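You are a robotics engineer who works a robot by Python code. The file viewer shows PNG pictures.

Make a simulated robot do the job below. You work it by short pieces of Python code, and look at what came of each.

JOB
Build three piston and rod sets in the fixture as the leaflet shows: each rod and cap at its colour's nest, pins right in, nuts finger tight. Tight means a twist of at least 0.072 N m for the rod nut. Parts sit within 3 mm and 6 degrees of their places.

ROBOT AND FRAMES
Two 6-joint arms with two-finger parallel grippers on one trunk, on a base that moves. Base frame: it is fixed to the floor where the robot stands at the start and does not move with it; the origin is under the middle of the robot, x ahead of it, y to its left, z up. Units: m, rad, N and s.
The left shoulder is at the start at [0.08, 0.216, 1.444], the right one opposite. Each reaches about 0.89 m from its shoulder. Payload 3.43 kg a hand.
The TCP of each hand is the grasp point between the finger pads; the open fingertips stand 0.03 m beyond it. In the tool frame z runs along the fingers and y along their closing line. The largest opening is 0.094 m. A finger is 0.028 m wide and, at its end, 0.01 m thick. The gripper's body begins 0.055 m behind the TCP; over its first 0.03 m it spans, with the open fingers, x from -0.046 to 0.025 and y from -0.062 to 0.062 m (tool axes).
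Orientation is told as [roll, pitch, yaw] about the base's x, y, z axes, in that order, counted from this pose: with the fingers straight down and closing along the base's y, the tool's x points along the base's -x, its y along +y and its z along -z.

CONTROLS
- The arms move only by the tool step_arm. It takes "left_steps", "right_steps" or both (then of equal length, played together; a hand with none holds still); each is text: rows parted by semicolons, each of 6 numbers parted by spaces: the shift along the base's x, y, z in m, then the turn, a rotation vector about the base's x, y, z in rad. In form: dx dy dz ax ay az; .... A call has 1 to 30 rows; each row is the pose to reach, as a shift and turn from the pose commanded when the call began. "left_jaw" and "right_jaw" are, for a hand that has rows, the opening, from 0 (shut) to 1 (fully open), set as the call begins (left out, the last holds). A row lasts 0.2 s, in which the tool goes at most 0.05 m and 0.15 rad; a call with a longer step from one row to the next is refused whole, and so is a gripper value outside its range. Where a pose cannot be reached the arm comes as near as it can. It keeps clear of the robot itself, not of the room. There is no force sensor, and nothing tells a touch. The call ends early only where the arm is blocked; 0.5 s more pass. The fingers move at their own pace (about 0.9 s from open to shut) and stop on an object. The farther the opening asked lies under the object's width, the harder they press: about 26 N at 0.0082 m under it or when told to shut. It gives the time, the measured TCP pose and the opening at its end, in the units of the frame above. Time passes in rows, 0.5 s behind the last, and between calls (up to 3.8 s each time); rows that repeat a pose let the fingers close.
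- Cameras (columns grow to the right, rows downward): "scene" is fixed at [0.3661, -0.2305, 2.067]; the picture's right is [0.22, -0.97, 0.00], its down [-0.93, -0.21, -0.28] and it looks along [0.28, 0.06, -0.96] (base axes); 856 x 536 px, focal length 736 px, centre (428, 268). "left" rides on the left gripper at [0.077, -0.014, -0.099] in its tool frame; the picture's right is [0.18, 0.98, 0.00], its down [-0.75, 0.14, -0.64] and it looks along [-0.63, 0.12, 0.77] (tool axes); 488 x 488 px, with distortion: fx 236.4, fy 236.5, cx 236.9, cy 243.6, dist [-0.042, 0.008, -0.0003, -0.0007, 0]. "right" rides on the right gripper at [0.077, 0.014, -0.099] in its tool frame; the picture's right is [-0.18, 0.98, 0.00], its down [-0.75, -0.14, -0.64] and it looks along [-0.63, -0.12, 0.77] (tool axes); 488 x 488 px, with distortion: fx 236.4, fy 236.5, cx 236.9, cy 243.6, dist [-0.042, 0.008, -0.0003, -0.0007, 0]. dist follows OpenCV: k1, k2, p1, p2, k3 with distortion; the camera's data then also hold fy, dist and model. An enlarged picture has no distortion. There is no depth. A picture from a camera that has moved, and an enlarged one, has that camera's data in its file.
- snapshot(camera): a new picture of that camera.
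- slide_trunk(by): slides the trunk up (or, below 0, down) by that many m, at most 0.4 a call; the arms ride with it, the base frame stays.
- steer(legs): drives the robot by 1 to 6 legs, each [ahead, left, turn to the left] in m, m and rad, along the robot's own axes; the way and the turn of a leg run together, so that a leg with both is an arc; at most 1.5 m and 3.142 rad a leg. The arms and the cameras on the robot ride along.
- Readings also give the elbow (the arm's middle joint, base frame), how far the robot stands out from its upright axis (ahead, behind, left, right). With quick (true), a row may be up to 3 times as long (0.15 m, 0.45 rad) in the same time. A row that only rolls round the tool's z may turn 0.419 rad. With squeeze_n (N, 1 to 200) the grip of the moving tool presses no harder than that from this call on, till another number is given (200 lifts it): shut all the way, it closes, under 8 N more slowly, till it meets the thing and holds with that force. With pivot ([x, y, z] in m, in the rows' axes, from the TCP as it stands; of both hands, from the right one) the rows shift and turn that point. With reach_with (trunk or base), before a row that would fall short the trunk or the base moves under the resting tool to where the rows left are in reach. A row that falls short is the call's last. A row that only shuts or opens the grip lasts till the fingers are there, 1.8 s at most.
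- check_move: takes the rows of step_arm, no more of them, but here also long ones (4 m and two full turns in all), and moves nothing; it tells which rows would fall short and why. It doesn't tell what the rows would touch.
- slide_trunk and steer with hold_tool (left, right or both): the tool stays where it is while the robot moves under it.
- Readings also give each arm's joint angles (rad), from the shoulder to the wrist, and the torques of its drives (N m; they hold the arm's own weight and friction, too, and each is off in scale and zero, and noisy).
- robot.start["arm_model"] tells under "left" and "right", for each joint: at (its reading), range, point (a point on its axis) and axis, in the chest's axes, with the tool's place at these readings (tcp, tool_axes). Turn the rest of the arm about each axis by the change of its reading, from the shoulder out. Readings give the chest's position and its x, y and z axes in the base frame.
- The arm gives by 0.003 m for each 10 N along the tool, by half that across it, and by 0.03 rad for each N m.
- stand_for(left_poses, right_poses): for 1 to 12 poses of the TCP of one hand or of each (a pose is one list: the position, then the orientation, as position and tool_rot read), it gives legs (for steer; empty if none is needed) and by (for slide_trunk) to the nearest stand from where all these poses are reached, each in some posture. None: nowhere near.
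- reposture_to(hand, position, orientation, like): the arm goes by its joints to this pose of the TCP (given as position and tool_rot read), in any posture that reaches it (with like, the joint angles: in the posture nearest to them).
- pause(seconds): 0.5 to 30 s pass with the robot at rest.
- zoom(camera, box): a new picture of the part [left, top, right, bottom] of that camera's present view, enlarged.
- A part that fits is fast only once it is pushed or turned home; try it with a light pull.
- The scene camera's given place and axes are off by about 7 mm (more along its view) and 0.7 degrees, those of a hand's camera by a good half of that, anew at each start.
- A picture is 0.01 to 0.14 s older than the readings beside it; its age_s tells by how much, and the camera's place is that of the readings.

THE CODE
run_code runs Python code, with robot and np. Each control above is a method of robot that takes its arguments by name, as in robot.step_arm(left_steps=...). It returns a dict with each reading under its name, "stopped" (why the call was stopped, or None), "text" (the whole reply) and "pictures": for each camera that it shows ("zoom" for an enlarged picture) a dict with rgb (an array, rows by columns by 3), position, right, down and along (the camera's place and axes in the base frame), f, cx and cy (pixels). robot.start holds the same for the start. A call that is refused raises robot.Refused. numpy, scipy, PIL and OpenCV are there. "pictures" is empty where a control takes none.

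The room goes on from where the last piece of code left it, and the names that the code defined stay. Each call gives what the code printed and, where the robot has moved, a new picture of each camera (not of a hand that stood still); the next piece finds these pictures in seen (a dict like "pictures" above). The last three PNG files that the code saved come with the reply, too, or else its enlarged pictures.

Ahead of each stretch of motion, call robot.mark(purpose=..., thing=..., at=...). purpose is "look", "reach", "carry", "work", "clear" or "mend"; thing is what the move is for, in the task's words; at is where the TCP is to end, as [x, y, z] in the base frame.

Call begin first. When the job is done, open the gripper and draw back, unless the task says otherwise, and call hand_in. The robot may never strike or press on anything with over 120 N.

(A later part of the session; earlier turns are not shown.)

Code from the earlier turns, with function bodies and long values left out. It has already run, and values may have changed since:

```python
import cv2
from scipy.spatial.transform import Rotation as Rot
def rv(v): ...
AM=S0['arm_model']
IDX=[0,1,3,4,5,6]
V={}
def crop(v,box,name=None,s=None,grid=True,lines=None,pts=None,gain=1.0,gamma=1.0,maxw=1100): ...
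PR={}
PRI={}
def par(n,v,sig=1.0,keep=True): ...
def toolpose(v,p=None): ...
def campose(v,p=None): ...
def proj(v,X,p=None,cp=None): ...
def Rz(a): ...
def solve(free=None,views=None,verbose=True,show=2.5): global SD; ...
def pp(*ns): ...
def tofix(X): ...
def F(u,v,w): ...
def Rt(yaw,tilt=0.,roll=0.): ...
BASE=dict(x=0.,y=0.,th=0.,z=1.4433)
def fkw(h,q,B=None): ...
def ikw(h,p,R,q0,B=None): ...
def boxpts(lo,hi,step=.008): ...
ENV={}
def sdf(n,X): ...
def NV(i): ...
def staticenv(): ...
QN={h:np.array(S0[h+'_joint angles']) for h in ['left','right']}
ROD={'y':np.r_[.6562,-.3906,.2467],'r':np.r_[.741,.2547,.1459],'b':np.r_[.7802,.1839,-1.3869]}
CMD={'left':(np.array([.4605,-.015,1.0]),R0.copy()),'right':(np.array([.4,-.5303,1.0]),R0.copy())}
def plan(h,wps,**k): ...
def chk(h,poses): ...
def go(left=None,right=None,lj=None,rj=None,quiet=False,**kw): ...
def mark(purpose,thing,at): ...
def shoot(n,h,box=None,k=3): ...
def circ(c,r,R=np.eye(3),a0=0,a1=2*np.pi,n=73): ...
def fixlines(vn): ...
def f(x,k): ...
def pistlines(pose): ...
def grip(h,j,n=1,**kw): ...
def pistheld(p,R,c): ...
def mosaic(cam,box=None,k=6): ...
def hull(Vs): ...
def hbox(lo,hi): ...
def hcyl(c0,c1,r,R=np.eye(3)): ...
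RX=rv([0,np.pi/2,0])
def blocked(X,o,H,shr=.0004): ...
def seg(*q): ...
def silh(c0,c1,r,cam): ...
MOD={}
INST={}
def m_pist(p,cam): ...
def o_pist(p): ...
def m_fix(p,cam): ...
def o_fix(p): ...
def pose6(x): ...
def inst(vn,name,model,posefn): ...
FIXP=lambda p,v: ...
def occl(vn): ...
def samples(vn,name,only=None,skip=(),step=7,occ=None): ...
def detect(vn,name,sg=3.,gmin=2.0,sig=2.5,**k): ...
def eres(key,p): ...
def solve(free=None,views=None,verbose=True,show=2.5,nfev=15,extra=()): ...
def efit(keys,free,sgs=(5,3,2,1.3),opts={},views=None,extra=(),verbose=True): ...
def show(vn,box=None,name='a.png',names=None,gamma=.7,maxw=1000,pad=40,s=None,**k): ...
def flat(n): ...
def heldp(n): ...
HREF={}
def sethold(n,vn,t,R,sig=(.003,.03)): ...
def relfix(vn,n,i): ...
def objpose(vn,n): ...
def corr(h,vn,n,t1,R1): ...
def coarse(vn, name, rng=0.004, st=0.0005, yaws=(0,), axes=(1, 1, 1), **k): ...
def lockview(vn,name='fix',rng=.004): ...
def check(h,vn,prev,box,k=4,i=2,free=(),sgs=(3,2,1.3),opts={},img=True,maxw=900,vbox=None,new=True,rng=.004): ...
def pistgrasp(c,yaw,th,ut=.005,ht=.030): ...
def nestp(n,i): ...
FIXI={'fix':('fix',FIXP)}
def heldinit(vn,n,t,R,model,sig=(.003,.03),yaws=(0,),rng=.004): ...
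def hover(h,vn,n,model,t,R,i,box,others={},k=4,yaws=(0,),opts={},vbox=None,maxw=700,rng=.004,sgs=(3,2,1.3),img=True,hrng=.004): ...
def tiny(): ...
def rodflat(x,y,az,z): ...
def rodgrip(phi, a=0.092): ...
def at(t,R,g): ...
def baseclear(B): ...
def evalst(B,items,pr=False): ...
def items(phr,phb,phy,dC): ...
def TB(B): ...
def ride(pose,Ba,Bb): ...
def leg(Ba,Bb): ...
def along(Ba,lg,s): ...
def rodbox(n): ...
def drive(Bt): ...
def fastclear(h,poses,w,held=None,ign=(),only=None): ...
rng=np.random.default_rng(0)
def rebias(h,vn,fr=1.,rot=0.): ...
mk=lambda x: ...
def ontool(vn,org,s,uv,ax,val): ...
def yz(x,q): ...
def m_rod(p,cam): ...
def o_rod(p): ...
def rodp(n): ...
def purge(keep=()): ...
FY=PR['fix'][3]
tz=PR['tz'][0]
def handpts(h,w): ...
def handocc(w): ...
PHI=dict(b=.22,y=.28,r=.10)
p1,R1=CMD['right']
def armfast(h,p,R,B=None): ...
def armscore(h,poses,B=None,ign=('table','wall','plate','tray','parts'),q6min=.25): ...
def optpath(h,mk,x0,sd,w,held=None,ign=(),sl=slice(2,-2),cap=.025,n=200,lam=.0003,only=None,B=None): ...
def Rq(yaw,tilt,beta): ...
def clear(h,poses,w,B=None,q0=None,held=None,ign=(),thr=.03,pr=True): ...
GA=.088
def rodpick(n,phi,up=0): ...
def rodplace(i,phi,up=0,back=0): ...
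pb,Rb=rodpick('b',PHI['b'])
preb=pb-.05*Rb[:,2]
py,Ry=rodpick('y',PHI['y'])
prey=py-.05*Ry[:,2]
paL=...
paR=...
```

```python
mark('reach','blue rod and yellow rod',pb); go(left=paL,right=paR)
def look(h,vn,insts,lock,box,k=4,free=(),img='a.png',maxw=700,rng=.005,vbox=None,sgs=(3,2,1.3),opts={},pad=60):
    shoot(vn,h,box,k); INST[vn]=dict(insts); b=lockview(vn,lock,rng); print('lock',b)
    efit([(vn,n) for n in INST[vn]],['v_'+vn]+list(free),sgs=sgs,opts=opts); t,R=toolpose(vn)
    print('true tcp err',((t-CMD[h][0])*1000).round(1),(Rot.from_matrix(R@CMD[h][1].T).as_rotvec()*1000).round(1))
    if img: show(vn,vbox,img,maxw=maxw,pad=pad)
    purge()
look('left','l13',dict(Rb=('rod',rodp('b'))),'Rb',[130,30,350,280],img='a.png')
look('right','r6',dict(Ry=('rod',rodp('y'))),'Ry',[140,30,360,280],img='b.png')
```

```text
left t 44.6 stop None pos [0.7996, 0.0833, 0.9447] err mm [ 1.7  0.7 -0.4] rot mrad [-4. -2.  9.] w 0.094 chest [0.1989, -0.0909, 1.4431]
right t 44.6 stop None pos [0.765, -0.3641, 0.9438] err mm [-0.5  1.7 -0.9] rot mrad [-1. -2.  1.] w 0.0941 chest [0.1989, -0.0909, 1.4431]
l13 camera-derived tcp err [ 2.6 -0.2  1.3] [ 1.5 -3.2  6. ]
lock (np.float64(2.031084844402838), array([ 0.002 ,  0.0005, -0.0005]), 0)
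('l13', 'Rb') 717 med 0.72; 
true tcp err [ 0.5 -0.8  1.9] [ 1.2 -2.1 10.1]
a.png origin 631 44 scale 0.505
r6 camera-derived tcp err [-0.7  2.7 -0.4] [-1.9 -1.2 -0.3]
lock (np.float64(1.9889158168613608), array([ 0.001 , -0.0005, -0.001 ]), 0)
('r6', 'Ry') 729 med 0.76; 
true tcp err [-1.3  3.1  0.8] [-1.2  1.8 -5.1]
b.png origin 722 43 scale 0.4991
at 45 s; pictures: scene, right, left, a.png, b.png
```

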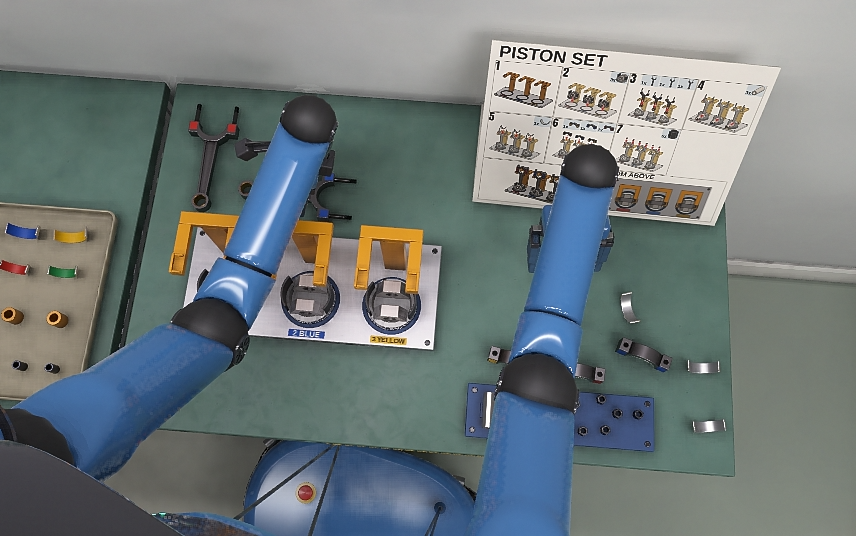

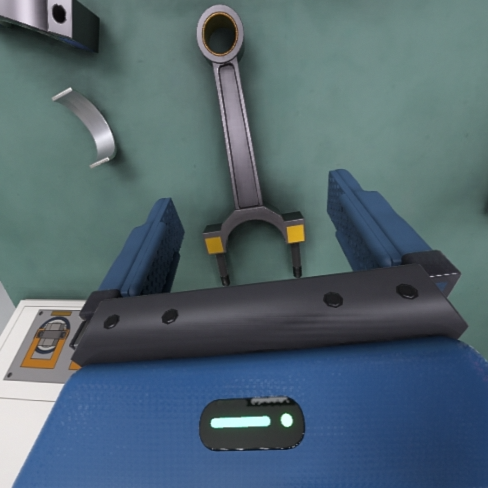

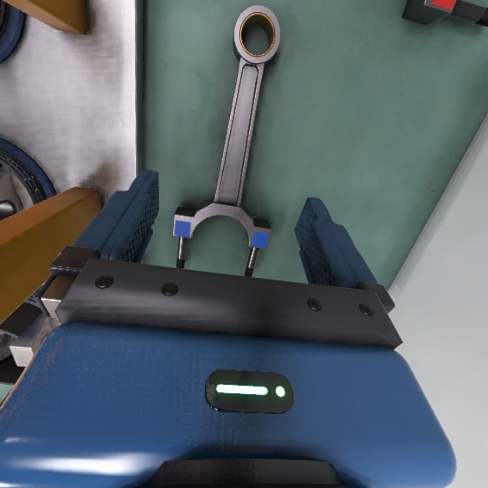

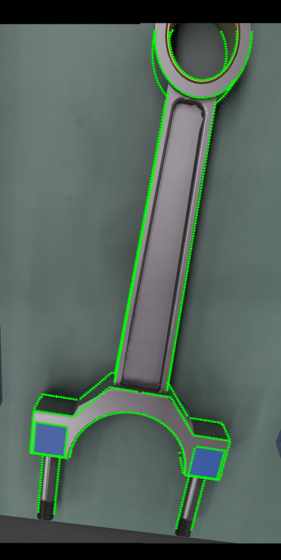

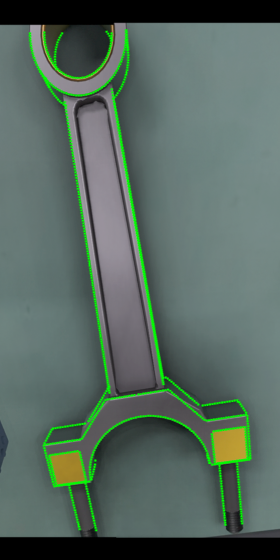

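```python
for h,vn,n,box in[('left','l13','b',[150,0,330,280]),('right','r6','y',[160,0,340,290])]:
    e=PR['v_'+vn].copy(); I=INST[vn]; shoot(vn,h,box,4); PR['v_'+vn]=e; INST[vn]=I; PRI['v_'+vn]=(np.zeros(6),np.array([.0015]*3+[.003]*3))
kk=[('l13','Rb'),('r6','Ry'),('s0','Rb'),('s0','Ry'),('s0','Rr'),('l12','Rb'),('l12','Rr')]
efit(kk,['v_l13','v_r6','rd','rs','rst','rsq','Rb','Ry','Rr'],sgs=(3,2,1.3)); pp('rd','rs','rst','rsq','Rb','Ry','v_l13','v_r6')
show('r6',[720,0,1300,1130],'a.png',maxw=1300); purge()
for n in 'ybr': ROD[n]=PR['R'+n].copy()
rebias('left','l13',1.,.7); rebias('right','r6',1.,.7)
pb,Rb=rodpick('b',PHI['b'])
mark('reach','blue rod',pb); go(left=plan('left',[(pb+[0,0,.01],Rb,.1),(pb,Rb,.04)],smooth=.4),lj=.45); grip('left',0)
```

```text
l13 camera-derived tcp err [ 2.6 -0.2  1.3] [ 1.5 -3.2  6. ]
r6 camera-derived tcp err [-0.7  2.7 -0.4] [-1.9 -1.2 -0.3]
s0 pts rms 0.55 []; ('s0', 'fix') 2467 med 0.32; ('s0', 'pB') 400 med 0.67; ('s0', 'pC') 770 med 0.38; ('l12', 'fix') 982 med 0.34; ('l12', 'pC') 273 med 0.45; ('l13', 'Rb') 796 med 0.51; ('r6', 'Ry') 817 med 0.35; ('s0', 'Rb') 534 med 0.44; ('s0', 'Ry') 559 med 0.37; ('s0', 'Rr') 522 med 0.39; ('l12', 'Rb') 270 med 0.69; ('l12', 'Rr') 238 med 0.52; 
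rd [0.1469 0.1275 0.0416 0.0103 0.0252 0.1125 0.0126] +- [0.0001 0.0001 0.0001 0.0001 0.0001 0.0001 0.0002]
rs [0.0146 0.0104 0.0098 0.0108 0.0076 0.0067] +- [0.     0.     0.0001 0.     0.     0.0001]
rst [0.0339 0.0038 0.1862] +- [0.     0.     0.0002]
rsq [0.0274 0.0405 0.1324 0.1465] +- [0.0001 0.0001 0.0001 0.0001]
Rb [ 0.7842  0.1864 -1.4405] +- [0.0001 0.0001 0.0007]
Ry [ 0.6596 -0.3925  0.2475] +- [0.0001 0.0001 0.0007]
v_l13 [-0.002  -0.0005  0.0007  0.0004  0.0014  0.0032] +- [0.0002 0.0002 0.0002 0.0021 0.0021 0.0008]
v_r6 [-0.0007  0.0004  0.0013  0.0014  0.0026 -0.0049] +- [0.0002 0.0002 0.0002 0.002  0.002  0.0008]
a.png origin 720 0 scale 0.9204
left t 46.4 stop None pos [0.7981, 0.0948, 0.8942] err mm [ 1.7  1.3 -2.1] rot mrad [-0.  1. -2.] w 0.0423 chest [0.1995, -0.0908, 1.4431]
left t 48.3 stop None pos [0.7977, 0.0948, 0.894] err mm [ 1.3  1.3 -2.3] rot mrad [-0.  3. -2.] w 0.0214 chest [0.1993, -0.0919, 1.4436]
at 48 s; pictures: scene, left, a.png
```

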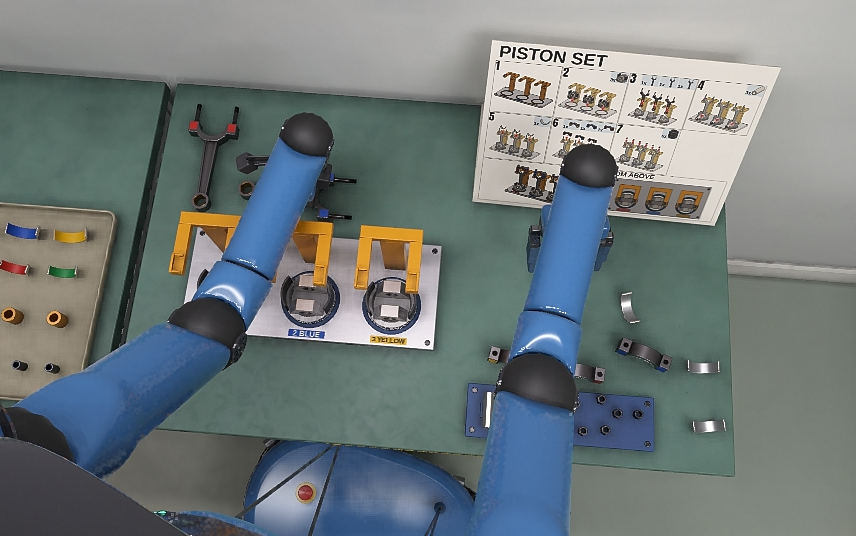

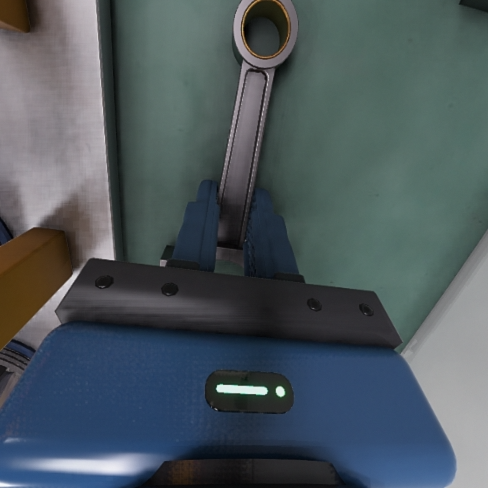

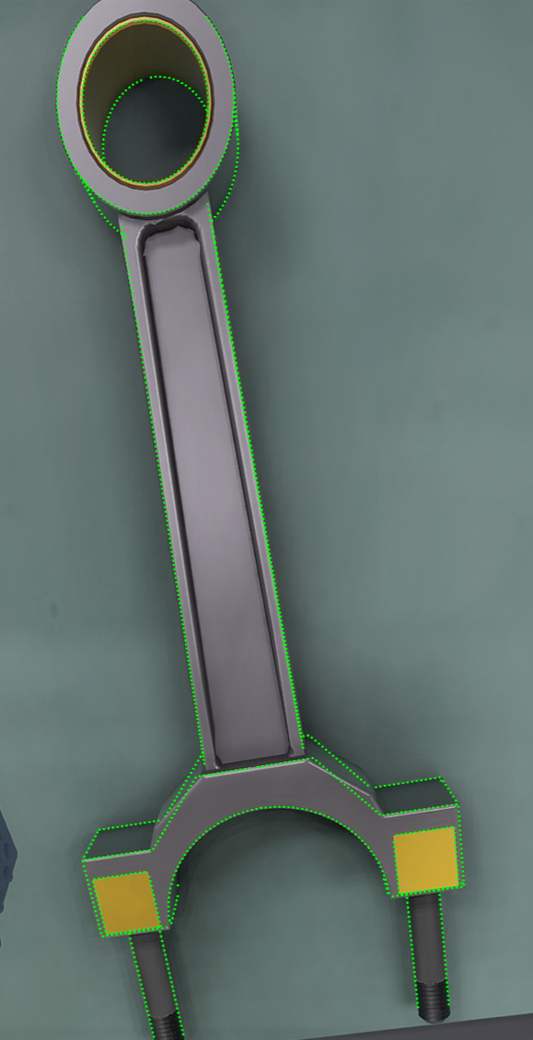

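```python
def rodpts():
    X=[boxpts([-.01,-.0416,.1275],[.01,.0416,.147],.008),boxpts([-.01,-.015,.112],[.01,.015,.1275],.01),boxpts([-.007,-.01,.014],[.007,.01,.112],.012)]
    for s in(1,-1): X+=[boxpts([-.004,s*.0339-.004,.147],[.004,s*.0339+.004,.187],.012),circ([s*.01,0,0],.0147,RX,n=13)]
    return np.vstack(X)
def rodheld(phi): g=rodgrip(phi,GA); return (rodpts()-g[0])@g[1]
for k in['rodb','rodBb']: del ENV[k]
held=rodheld(PHI['b']); pf,Rf=rodplace(2,PHI['b'],.040,.045)
mk=lambda x:plan('left',[(pb+[0,0,.05],Rb,.12),(x[:3],Rq(*x[3:6])),(x[6:9],Rq(*x[9:12])),(x[12:15],Rq(*x[15:18])),(pf,Rf,.15)])
sd=np.array([.012]*3+[.08]*3); x0=[.79,.11,1.09,-1.05,0,.3, .66,.08,1.15,-.4,.45,.3, .535,.03,1.12,.1,1.1,0]
paL=optpath('left',mk,x0,np.tile(sd,3),.021,held,ign=('table',),sl=slice(3,-2),n=400,cap=.028)
clear('left',paL,.021,held=held,thr=.035); chk('left',paL); tiny()
```

```text
clr 0.0212 margin 0.1 [0.833, 0.143, 1.125, -0.962, -0.042, 0.598, 0.758, 0.039, 1.173, -0.015, 0.14, 0.491, 0.58, -0.007, 1.173, 0.585, 1.04, -0.032] 29
left ik err 0.0 q end [-1.07 -0.61  2.17 -1.35 -1.31  1.53] max dq 0.2 lim margin [0.8  0.54 0.1  1.52 0.11 1.47]
   held-table 5@0, held-n2 7@28, finger-table 8@0, held-armR2 21@24, elbow-armL2 22@0, fore-armL2 25@0, finger-armR2 26@26, finger-armL2 27@28, elbow-armR1 30@0, held-armL2 30@27, fore-bar2 31@0, fore-post2 32@0, held-plate 32@0, held-post2 33@18, held-bar2 33@18, fore-armR1 34@0
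every row is in reach
at 48 s; pictures: scene, t.png
```

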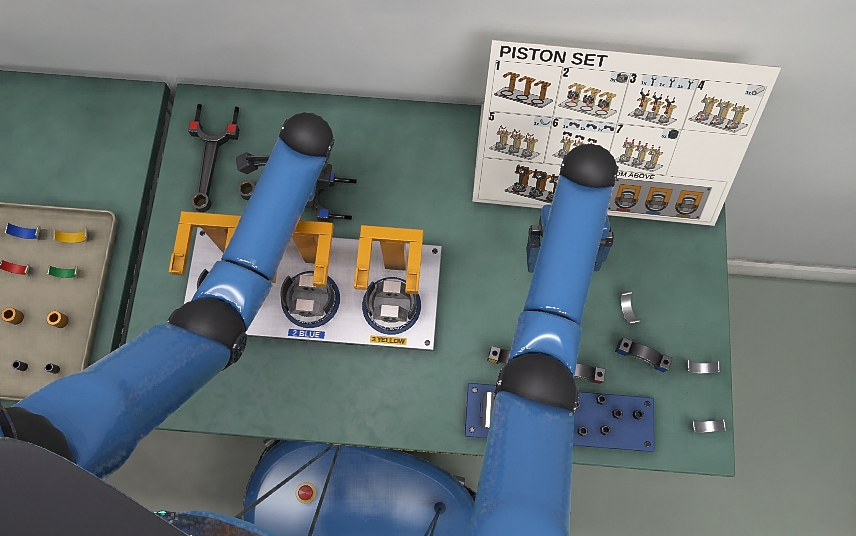

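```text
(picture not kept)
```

```python
mark('carry','blue rod',pf); go(left=paL)
PIST={f'P{i}':('pist',nestp(f'P{i}',i)) for i in(1,2,3)}
def box_of(vn_like,X,pad=12):
    u=proj(vn_like,X)/V[vn_like]['k']; return [u[:,0].min()-pad,u[:,1].min()-pad,u[:,0].max()+pad,u[:,1].max()+pad]
def twin(h,vn,sn,hbox_,sbox,insts,k=3):
    shoot(vn,h,hbox_,k); shoot(sn,'scene',sbox,6); V[sn]['twin']=vn; INST[vn]=dict(insts); INST[sn]=dict(insts)
twin('left','l14','s3',[0,0,488,330],[250,215,380,330],dict(FIXI,**PIST))
sethold('hb','l14',F(-.045,NV(2),.070),Rz(FY)); 
for vn in['l14','s3']: inst(vn,'held','rod',heldp('hb'))
print(lockview('l14'))
efit([('l14','fix'),('l14','P1'),('l14','P2'),('l14','P3')],['v_l14'],sgs=(3,2,1.3))
sethold('hb','l14',F(-.045,NV(2),.070),Rz(FY))
show('l14',[0,0,1464,1000],'a.png',maxw=1200); show('s3',[1500,1290,2280,1980],'b.png',maxw=1100)
```

```text
left t 54.3 stop None pos [0.5518, 0.0197, 1.0359] err mm [ 1.6  2.4 -2.8] rot mrad [ 1.  4. -1.] w 0.0214 chest [0.1989, -0.0909, 1.4433]
l14 camera-derived tcp err [ 1.5  1.9 -1. ] [ 2.6  2.2 -1.3]
(np.float64(2.2509319940760366), array([0.001 , 0.0005, 0.0015]), 0)
('l14', 'fix') 731 med 0.45; ('l14', 'P1') 259 med 0.59; ('l14', 'P2') 107 med 0.73; 
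a.png origin 0 0 scale 0.8197
b.png origin 1500 1290 scale 1.2754
at 54 s; pictures: scene, left, a.png, b.png
```

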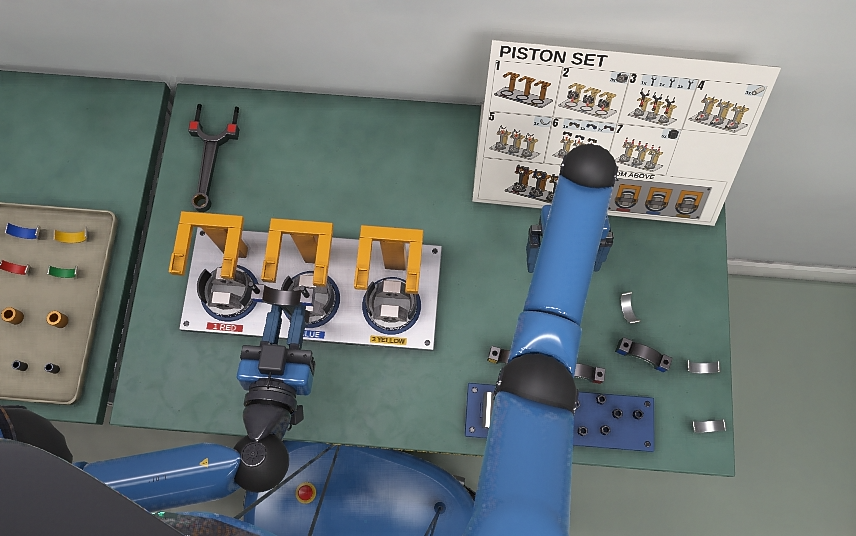

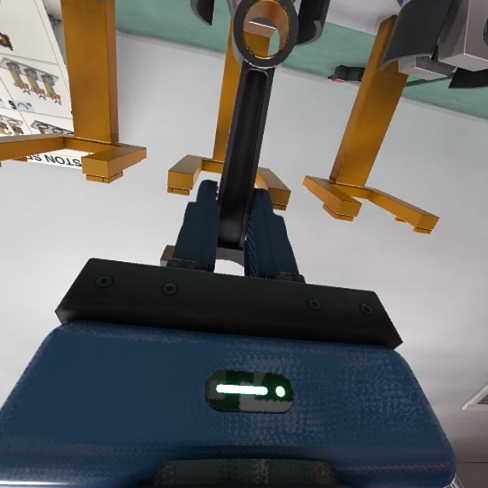

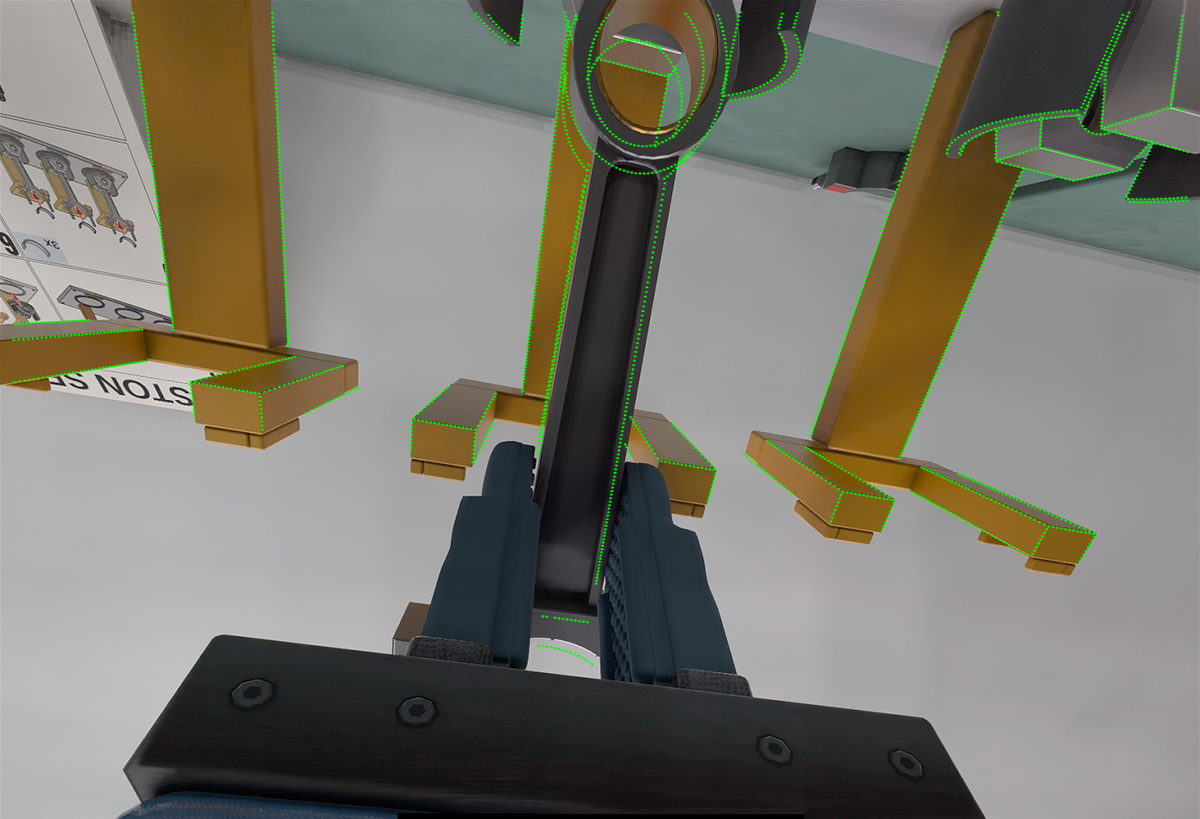

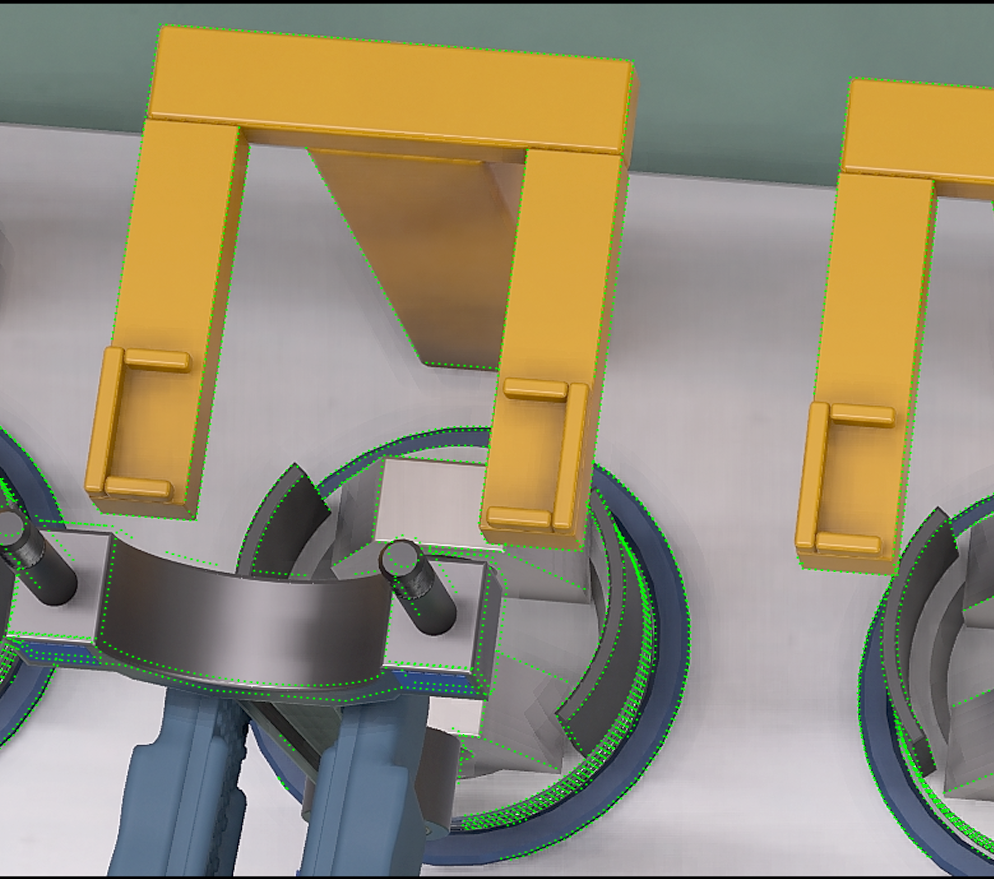

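```python
def gradmaps(v):
    if 'gx' not in v:
        ys,xs=np.where(v['valid'][::8,::8]) if 'valid' in v else ([0,v['rgb'].shape[0]//8],[0,v['rgb'].shape[1]//8])
        y0,y1,x0,x1=max(0,np.min(ys)*8-8),np.max(ys)*8+8,max(0,np.min(xs)*8-8),np.max(xs)*8+8
        g=cv2.GaussianBlur(np.sqrt(v['rgb'][y0:y1,x0:x1].astype(np.float32))*16,(0,0),1.8); gx=cv2.Sobel(g,cv2.CV_32F,1,0,ksize=3)/8; gy=cv2.Sobel(g,cv2.CV_32F,0,1,ksize=3)/8
        j=(gx**2+gy**2).argmax(2)[...,None]; v['gx']=np.zeros(v['rgb'].shape[:2],np.float16); v['gy']=v['gx'].copy()
        v['gx'][y0:y1,x0:x1]=np.take_along_axis(gx,j,2)[...,0]; v['gy'][y0:y1,x0:x1]=np.take_along_axis(gy,j,2)[...,0]
def search(keys,st=.0015,sr=.015,piv=(0,0,0),n=3000,rounds=5,opts={},mask=(1,1,1,1,1,1)):
    # rigid world correction (about a local pivot) that best lays an instance on its edges in several views
    D=[]
    for vn,name in keys:
        v=V[vn]; gradmaps(v); s=samples(vn,name,step=10,**opts.get(vn,{}))
        if s is None or len(s['i'])<5: continue
        m,pf=INST[vn][name]; t,R=pf(PR,v); cp=campose(v); A=np.vstack(list(MOD[m](PR,(cp[0]-t)@R).values())); c=t+R@np.array(piv)
        D.append((v,cp,(A[s['i']]*(1-s['f'])+A[s['i']+1]*s['f'])@R.T+t-c,s['t'][:,::-1]*[1,-1]))
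    mu=np.zeros(6); C=np.diag((np.array([st]*3+[sr]*3)*mask)**2+1e-16); best=(-1,mu)
    for r in range(rounds):
        x=rng.multivariate_normal(mu,C,n); x[0]=best[1]; Rs=Rot.from_rotvec(x[:,3:]).as_matrix(); sc=0
        for v,cp,X,nn in D:
            u=proj(v,np.einsum('nij,kj->nki',Rs,X)+c+x[:,None,:3],cp=cp).astype(int); ux=u[...,0].clip(0,v['gx'].shape[1]-1); uy=u[...,1].clip(0,v['gx'].shape[0]-1)
            gx=v['gx'][uy,ux].astype(np.float32); gy=v['gy'][uy,ux].astype(np.float32)
            sc=sc+np.sqrt(np.clip(np.abs(gx*nn[:,0]+gy*nn[:,1])-2*np.abs(gx*nn[:,1]-gy*nn[:,0]),0,6)).mean(1)/len(D)
        o=np.argsort(-sc)[:25]; best=(sc[o[0]],x[o[0]]); mu=x[o[:8]].mean(0); C=np.cov(x[o].T)*1.2+np.diag((np.array([.0001]*3+[.001]*3)*mask)**2+1e-16)
    x=best[1]; Q=rv(x[3:]); return best[0],c+x[:3]+Q@(t-c),Q@R
def fithold(n,vn,sn,i,piv=(0,0,.09),st=.0015,sr=.015,opts={},sgs=(2.5,1.5,1.2),sig=(.003,.03)):
    keys=[(vn,'held')]+([(sn,'held')] if sn else [])
    s,t,R=search(keys,st,sr,piv,opts=opts); sethold(n,vn,t,R,sig)
    ks=[(vn,k) for k in INST[vn]]+keys[1:]
    efit(ks,[n,'v_'+vn],sgs=sgs,opts={(k,'held'):o for k,o in opts.items()})
    t,R=toolpose(vn); c=V[vn]['cmd'][V[vn]['cam']]; print('score',round(s,2),'true tcp err',((t-c[0])*1000).round(1),(Rot.from_matrix(R@c[1].T).as_rotvec()*1000).round(1))
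    a,b=relfix(vn,'held',i); print('held vs nest',(a*1000).round(2),np.degrees(b).round(2),'sd',(SD[n]*1000).round(2)); return a,b
a,b=fithold('hb','l14','s3',2)
show('l14',[620,0,980,860],'a.png',maxw=1000,names=['held']); show('s3',[1480,1640,1930,1980],'b.png',maxw=900,names=['held'])
```

```text
('l14', 'fix') 730 med 0.45; ('l14', 'P1') 259 med 0.6; ('l14', 'P2') 121 med 0.76; ('l14', 'held') 364 med 0.98; ('s3', 'held') 313 med 0.68; 
score 2.12 true tcp err [ 0.7  1.3 -2.6] [ 1.3  0.4 -0.8]
held vs nest [-45.82   1.34  67.52] [ 0.09 -0.02 -0.1 ] sd [0.05 0.05 0.22 1.82 1.91 0.78]
a.png origin 620 0 scale 0.9302
b.png origin 1480 1640 scale 2.0
at 54 s; pictures: a.png, b.png
```

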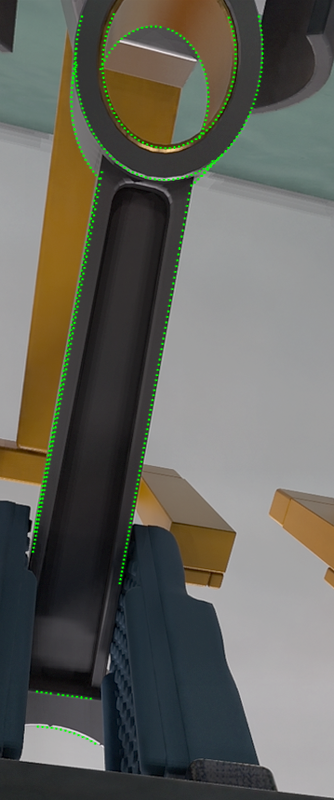

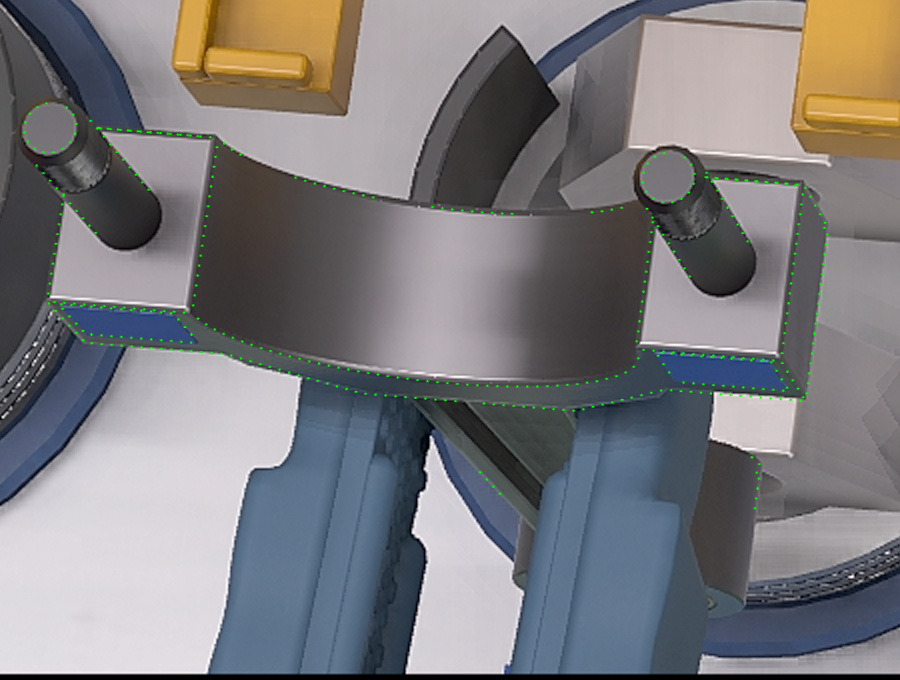

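```python
purge()
def rodto(h,vn,i,u,z,v=0.,lean=0.): return corr(h,vn,'held',F(u,NV(i)+v,z),Rz(FY)@rv([0,lean,0]))
p1,R1=rodto('left','l14',2,-.0006,.064)
mark('carry','blue rod',p1); go(left=plan('left',[(p1+[0,0,.003]-.008*Rz(FY)[:,0],R1,.08),(p1,R1,.03)],smooth=.4))
def rodcheck(h,vn,sn,n,prev,i,st=.0008,sr=.006,img=True):
    c=proj('s0',np.array([F(0,NV(i),.2),F(0,NV(i),.03)]))/6
    twin(h,vn,sn,[0,0,488,270],[c[0,0]-45,c[0,1]-30,c[0,0]+85,c[0,1]+55],dict(FIXI,**PIST))
    HREF[n]=HREF[prev]@np.eye(3); par(n,PR[prev],[.003]*3+[.03]*3,keep=False)
    for x in[vn,sn]: inst(x,'held','rod',heldp(n))
    lockview(vn); efit([(vn,k) for k in INST[vn] if k!='held'],['v_'+vn],sgs=(3,2),verbose=False)
    a,b=fithold(n,vn,sn,i,st=st,sr=sr); t,R=objpose(vn,'held'); print('shoulder vs pocket',((tofix(t+R@[0,0,PR['rd'][1]])-[0,NV(i),PR['fork'][3]])*1000).round(2))
    if img: show(sn,None,'b.png',maxw=800,names=['held'],pad=70)
    else: tiny()
    purge(); return a,b
a,b=rodcheck('left','l15','s4','hb2','hb',2)
```

```text
left t 56.0 stop None pos [0.595, 0.0234, 1.033] err mm [-0.1  0.9 -2.2] rot mrad [ 5.  0. -0.] w 0.0214 chest [0.1989, -0.0911, 1.4433]
l15 camera-derived tcp err [ 1.5  0.6 -0.5] [ 6.1 -0.6 -2.2]
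('l15', 'fix') 832 med 0.48; ('l15', 'P1') 105 med 1.13; ('l15', 'P2') 43 med 1.22; ('l15', 'held') 364 med 0.94; ('s4', 'held') 309 med 0.77; 
score 2.15 true tcp err [ 0.   1.1 -1.7] [ 5.3 -3.  -1.4]
held vs nest [-1.29  0.05 65.09] [ 0.09 -0.11 -0.27] sd [0.05 0.05 0.24 1.86 1.91 0.77]
shoulder vs pocket [-1.53 -0.16 35.2 ]
b.png origin 1461 1432 scale 1.5009
at 56 s; pictures: scene, left, b.png
```

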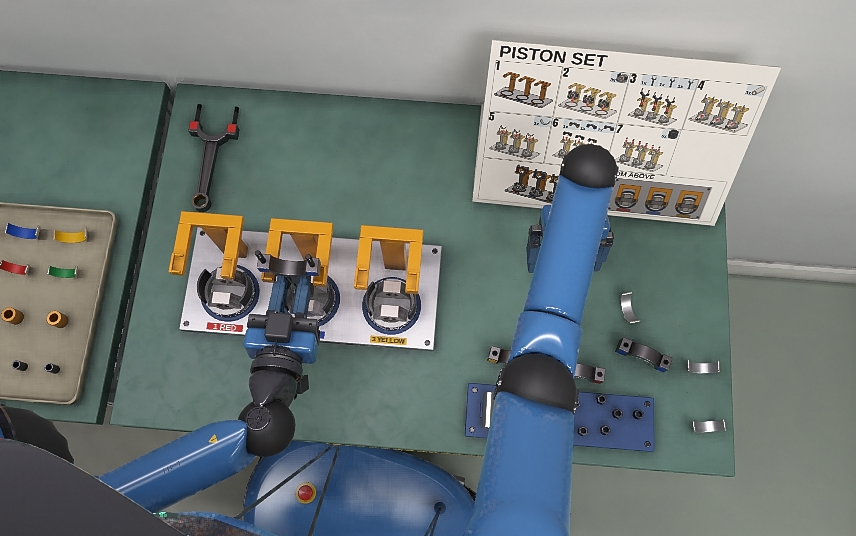

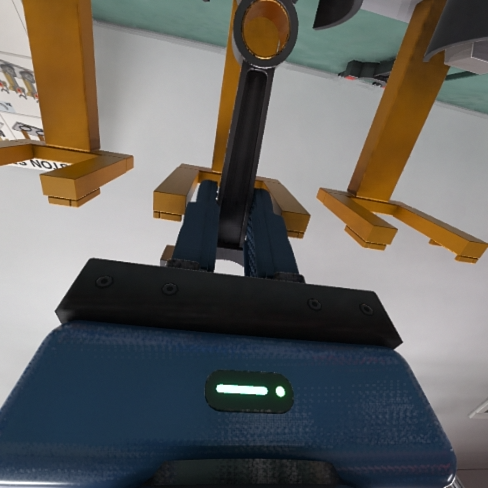

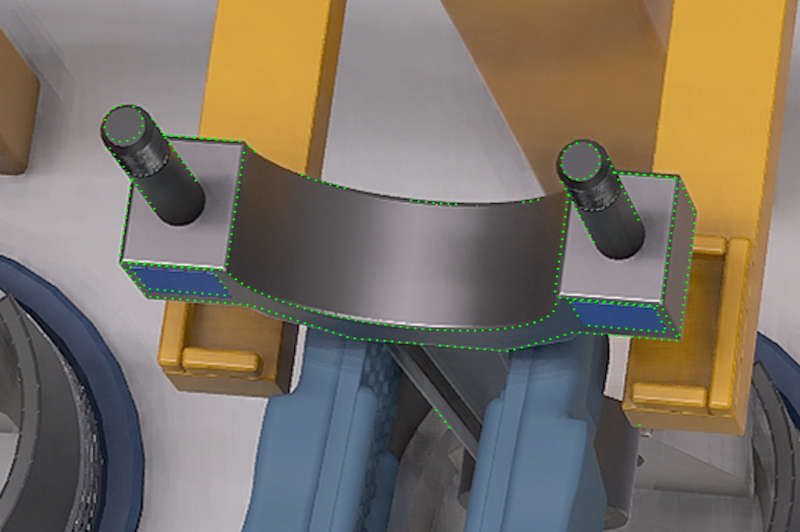

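```python
p1,R1=rodto('left','l15',2,-.0005,.054)
mark('carry','blue rod',p1); go(left=plan('left',[(p1+[0,0,.009],R1,.015),(p1,R1,.025)],smooth=.3))
a,b=rodcheck('left','l16','s5','hb3','hb2',2,img=False); print((PR['hb3']-PR['hb2'])*1000)
```

```text
left t 57.1 stop None pos [0.5964, 0.0242, 1.0227] err mm [ 0.3  1.6 -1.4] rot mrad [6. 2. 2.] w 0.0214 chest [0.199, -0.091, 1.4433]
l16 camera-derived tcp err [ 0.5  0.9 -1.1] [7.1 3.5 2. ]
('l16', 'fix') 807 med 0.43; ('l16', 'P1') 132 med 1.47; ('l16', 'P2') 159 med 0.78; ('l16', 'held') 367 med 0.74; ('s5', 'held') 305 med 0.79; 
score 2.13 true tcp err [-0.1  0.9 -2. ] [6.3 0.3 2.2]
held vs nest [-1.81  0.01 53.74] [0.06 0.6  0.3 ] sd [0.05 0.05 0.24 1.88 1.84 0.74]
shoulder vs pocket [-0.47 -0.12 23.84]
[ 0.1029 -0.0801 -0.8496 -4.7517 -2.9203 -2.6425]
at 57 s; pictures: scene, left, t.png
```

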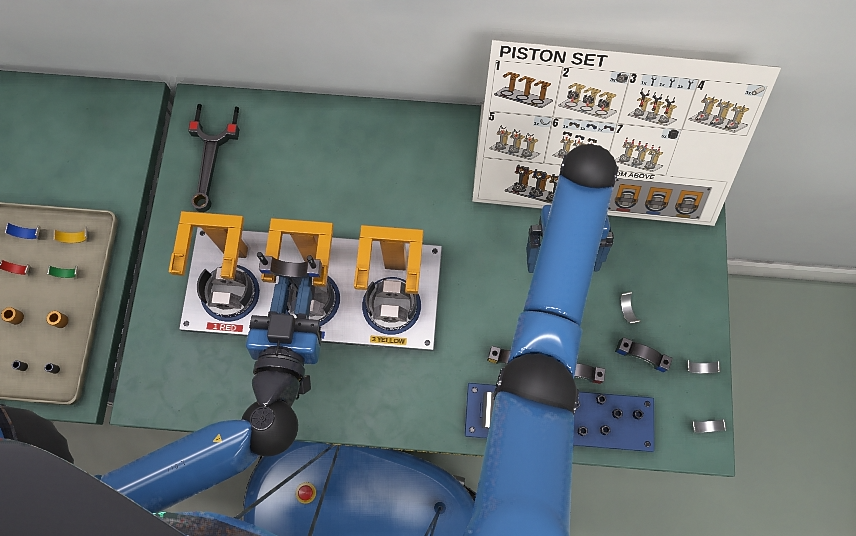

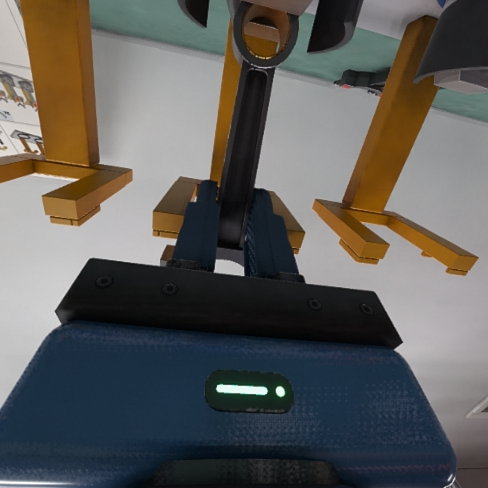

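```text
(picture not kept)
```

```python
def rodsh(h,vn,i,du,z,dv=0.,fl=.3,fy=.7):
    # move the rod so that its shoulders come to (du,dv,z) over the pocket floor; take out part of its lean
    t,R=objpose(vn,'held'); sh=np.array([0,0,PR['rd'][1]]); e=Rot.from_matrix(Rz(FY).T@R).as_rotvec()
    R1=Rz(FY)@rv(e*[1-fy,1-fl,1-fy]); return corr(h,vn,'held',F(du,NV(i)+dv,PR['fork'][3]+z)-R1@sh,R1)
p1,R1=rodsh('left','l16',2,0,.007)
mark('carry','blue rod',p1); go(left=plan('left',[(p1,R1,.03)],smooth=.3))
a,b=rodcheck('left','l17','s6','hb4','hb3',2)
```

```text
left t 58.4 stop None pos [0.5985, 0.0261, 1.0047] err mm [ 1.9  3.2 -2.5] rot mrad [ 2. -1. -1.] w 0.0214 chest [0.1989, -0.0912, 1.4433]
l17 camera-derived tcp err [ 1.5  1.  -2. ] [ 3.3 -2.6 -1.1]
('l17', 'fix') 707 med 0.61; ('l17', 'P1') 274 med 0.41; ('l17', 'P2') 411 med 0.81; ('l17', 'P3') 56 med 0.62; ('l17', 'held') 238 med 1.36; ('s6', 'held') 283 med 0.56; 
score 2.13 true tcp err [ 0.6  1.7 -2.2] [ 1.9 -4.6 -2.2]
held vs nest [-1.35  0.2  36.4 ] [-0.29  1.13  0.18] sd [0.08 0.08 0.4  1.92 3.09 0.92]
shoulder vs pocket [1.17 0.84 6.48]
b.png origin 1485 1455 scale 1.5326
at 58 s; pictures: scene, left, b.png
```

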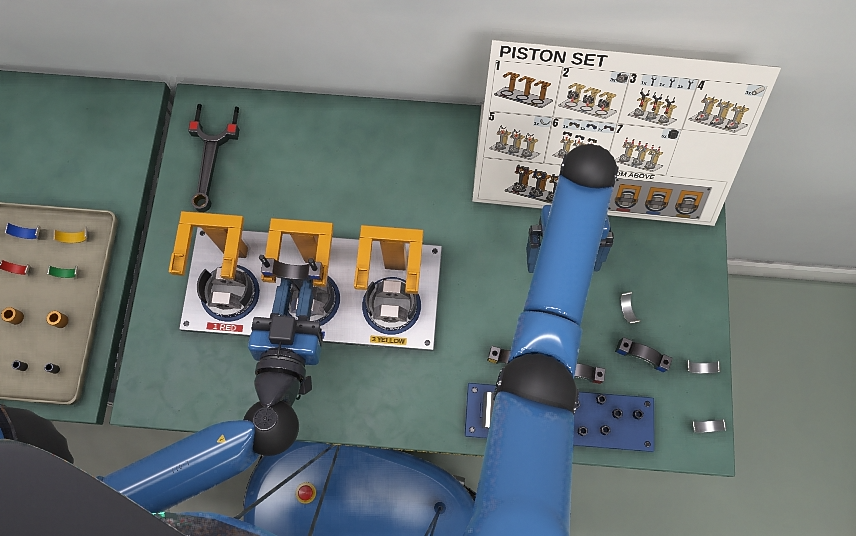

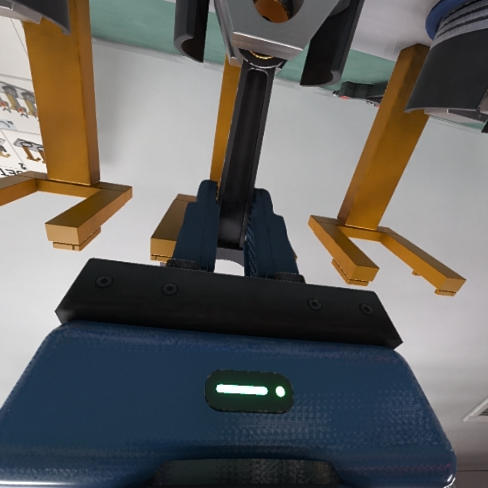

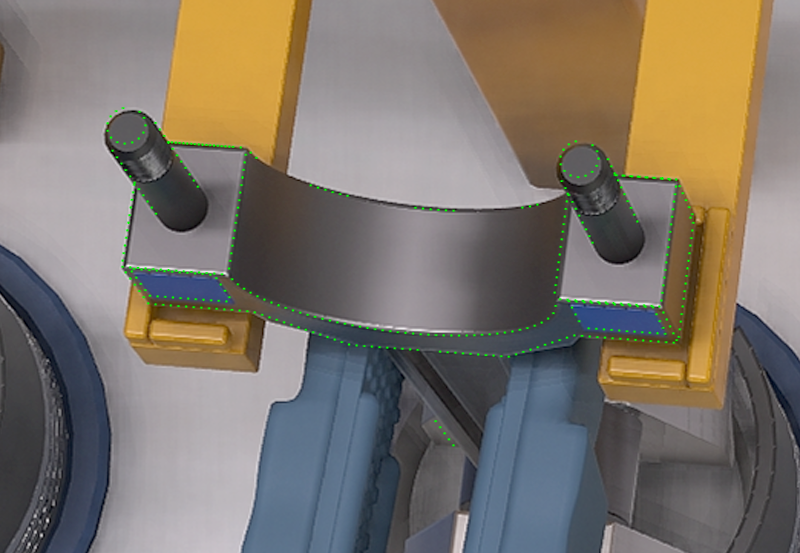

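```python
p1,R1=rodsh('left','l17',2,-.0001,-.0003,dv=.0001,fl=0,fy=0)
mark('carry','blue rod',p1); go(left=plan('left',[(p1+[0,0,.0062],R1,.008),(p1,R1,.02)],smooth=.3))
def rodcheck(h,vn,sn,n,prev,i,st=.0008,sr=.003,img=True,sig=(.0005,.003)):
    c=proj('s0',np.array([F(0,NV(i),.2),F(0,NV(i),.03)]))/6
    twin(h,vn,sn,[0,0,488,270],[c[0,0]-45,c[0,1]-30,c[0,0]+85,c[0,1]+55],dict(FIXI,**PIST))
    HREF[n]=HREF[prev]@np.eye(3); par(n,PR[prev],[sig[0]]*3+[sig[1]]*3,keep=False)
    for x in[vn,sn]: inst(x,'held','rod',heldp(n))
    lockview(vn); efit([(vn,k) for k in INST[vn] if k!='held'],['v_'+vn],sgs=(3,2),verbose=False)
    efit([(vn,k) for k in INST[vn]]+[(sn,'held')],[n,'v_'+vn],sgs=(4,2.5,1.5,1.2))
    t,R=toolpose(vn); c=V[vn]['cmd'][h]; print('true tcp err',((t-c[0])*1000).round(1),(Rot.from_matrix(R@c[1].T).as_rotvec()*1000).round(1),'slip',((PR[n]-PR[prev])*1000).round(1))
    a,b=relfix(vn,'held',i); print('held vs nest',(a*1000).round(2),np.degrees(b).round(2))
    t,R=objpose(vn,'held'); sh=tofix(t+R@[0,0,PR['rd'][1]])-[0,NV(i),PR['fork'][3]]; print('shoulder vs pocket',(sh*1000).round(2))
    if img: show(sn,None,'b.png',maxw=800,names=['held'],pad=70)
    else: tiny()
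    purge(); return a,b,sh
a,b,sh=rodcheck('left','l18','s7','hb5','hb2',2)
```

```text
left t 59.4 stop None pos [0.5968, 0.0222, 1.0021] err mm [1.3 0.2 1.7] rot mrad [ -7. -13.  -0.] w 0.0215 chest [0.198, -0.0913, 1.4427]
l18 camera-derived tcp err [2.3 0.4 4. ] [ -7.1 -14.4  -0.7]
('l18', 'fix') 725 med 0.58; ('l18', 'P1') 284 med 0.33; ('l18', 'P2') 448 med 1.12; ('l18', 'P3') 67 med 1.22; ('l18', 'held') 115 med 1.36; ('s7', 'held') 280 med 0.81; 
true tcp err [1.3 0.3 1.6] [ -6.5 -18.4  -1.7] slip [-0.   0.6  0.6 -4.6  2.5 -3.6]
held vs nest [ 2.15 -2.37 33.96] [-0.99 -0.81  0.07]
shoulder vs pocket [ 0.35 -0.18  4.04]
b.png origin 1488 1471 scale 1.5267
at 59 s; pictures: scene, b.png
```

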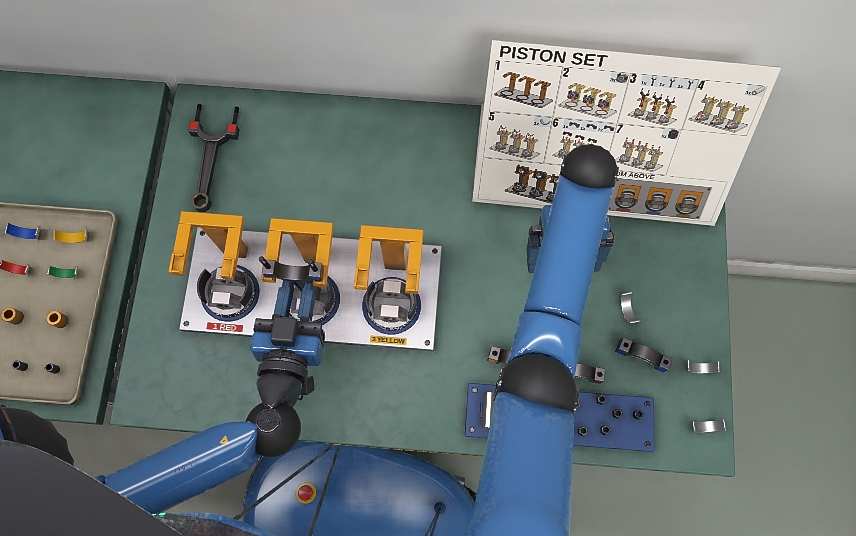

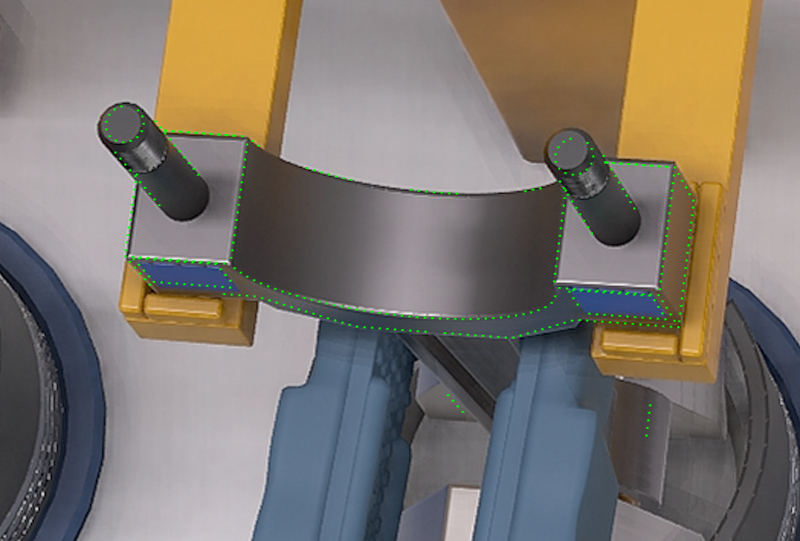

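```python
crop('s7',[1780,1540,1980,1740],'a.png',s=4.5,gamma=.9)
crop('s3',[1830,1550,2030,1750],'b.png',s=4.5,gamma=.9)
crop('l18',[380,480,1050,860],'c.png',s=1.5,gamma=.8);
```

```text
a.png origin 1780 1540 scale 4.5
b.png origin 1830 1550 scale 4.5
c.png origin 380 480 scale 1.5
at 59 s; pictures: a.png, b.png, c.png
```

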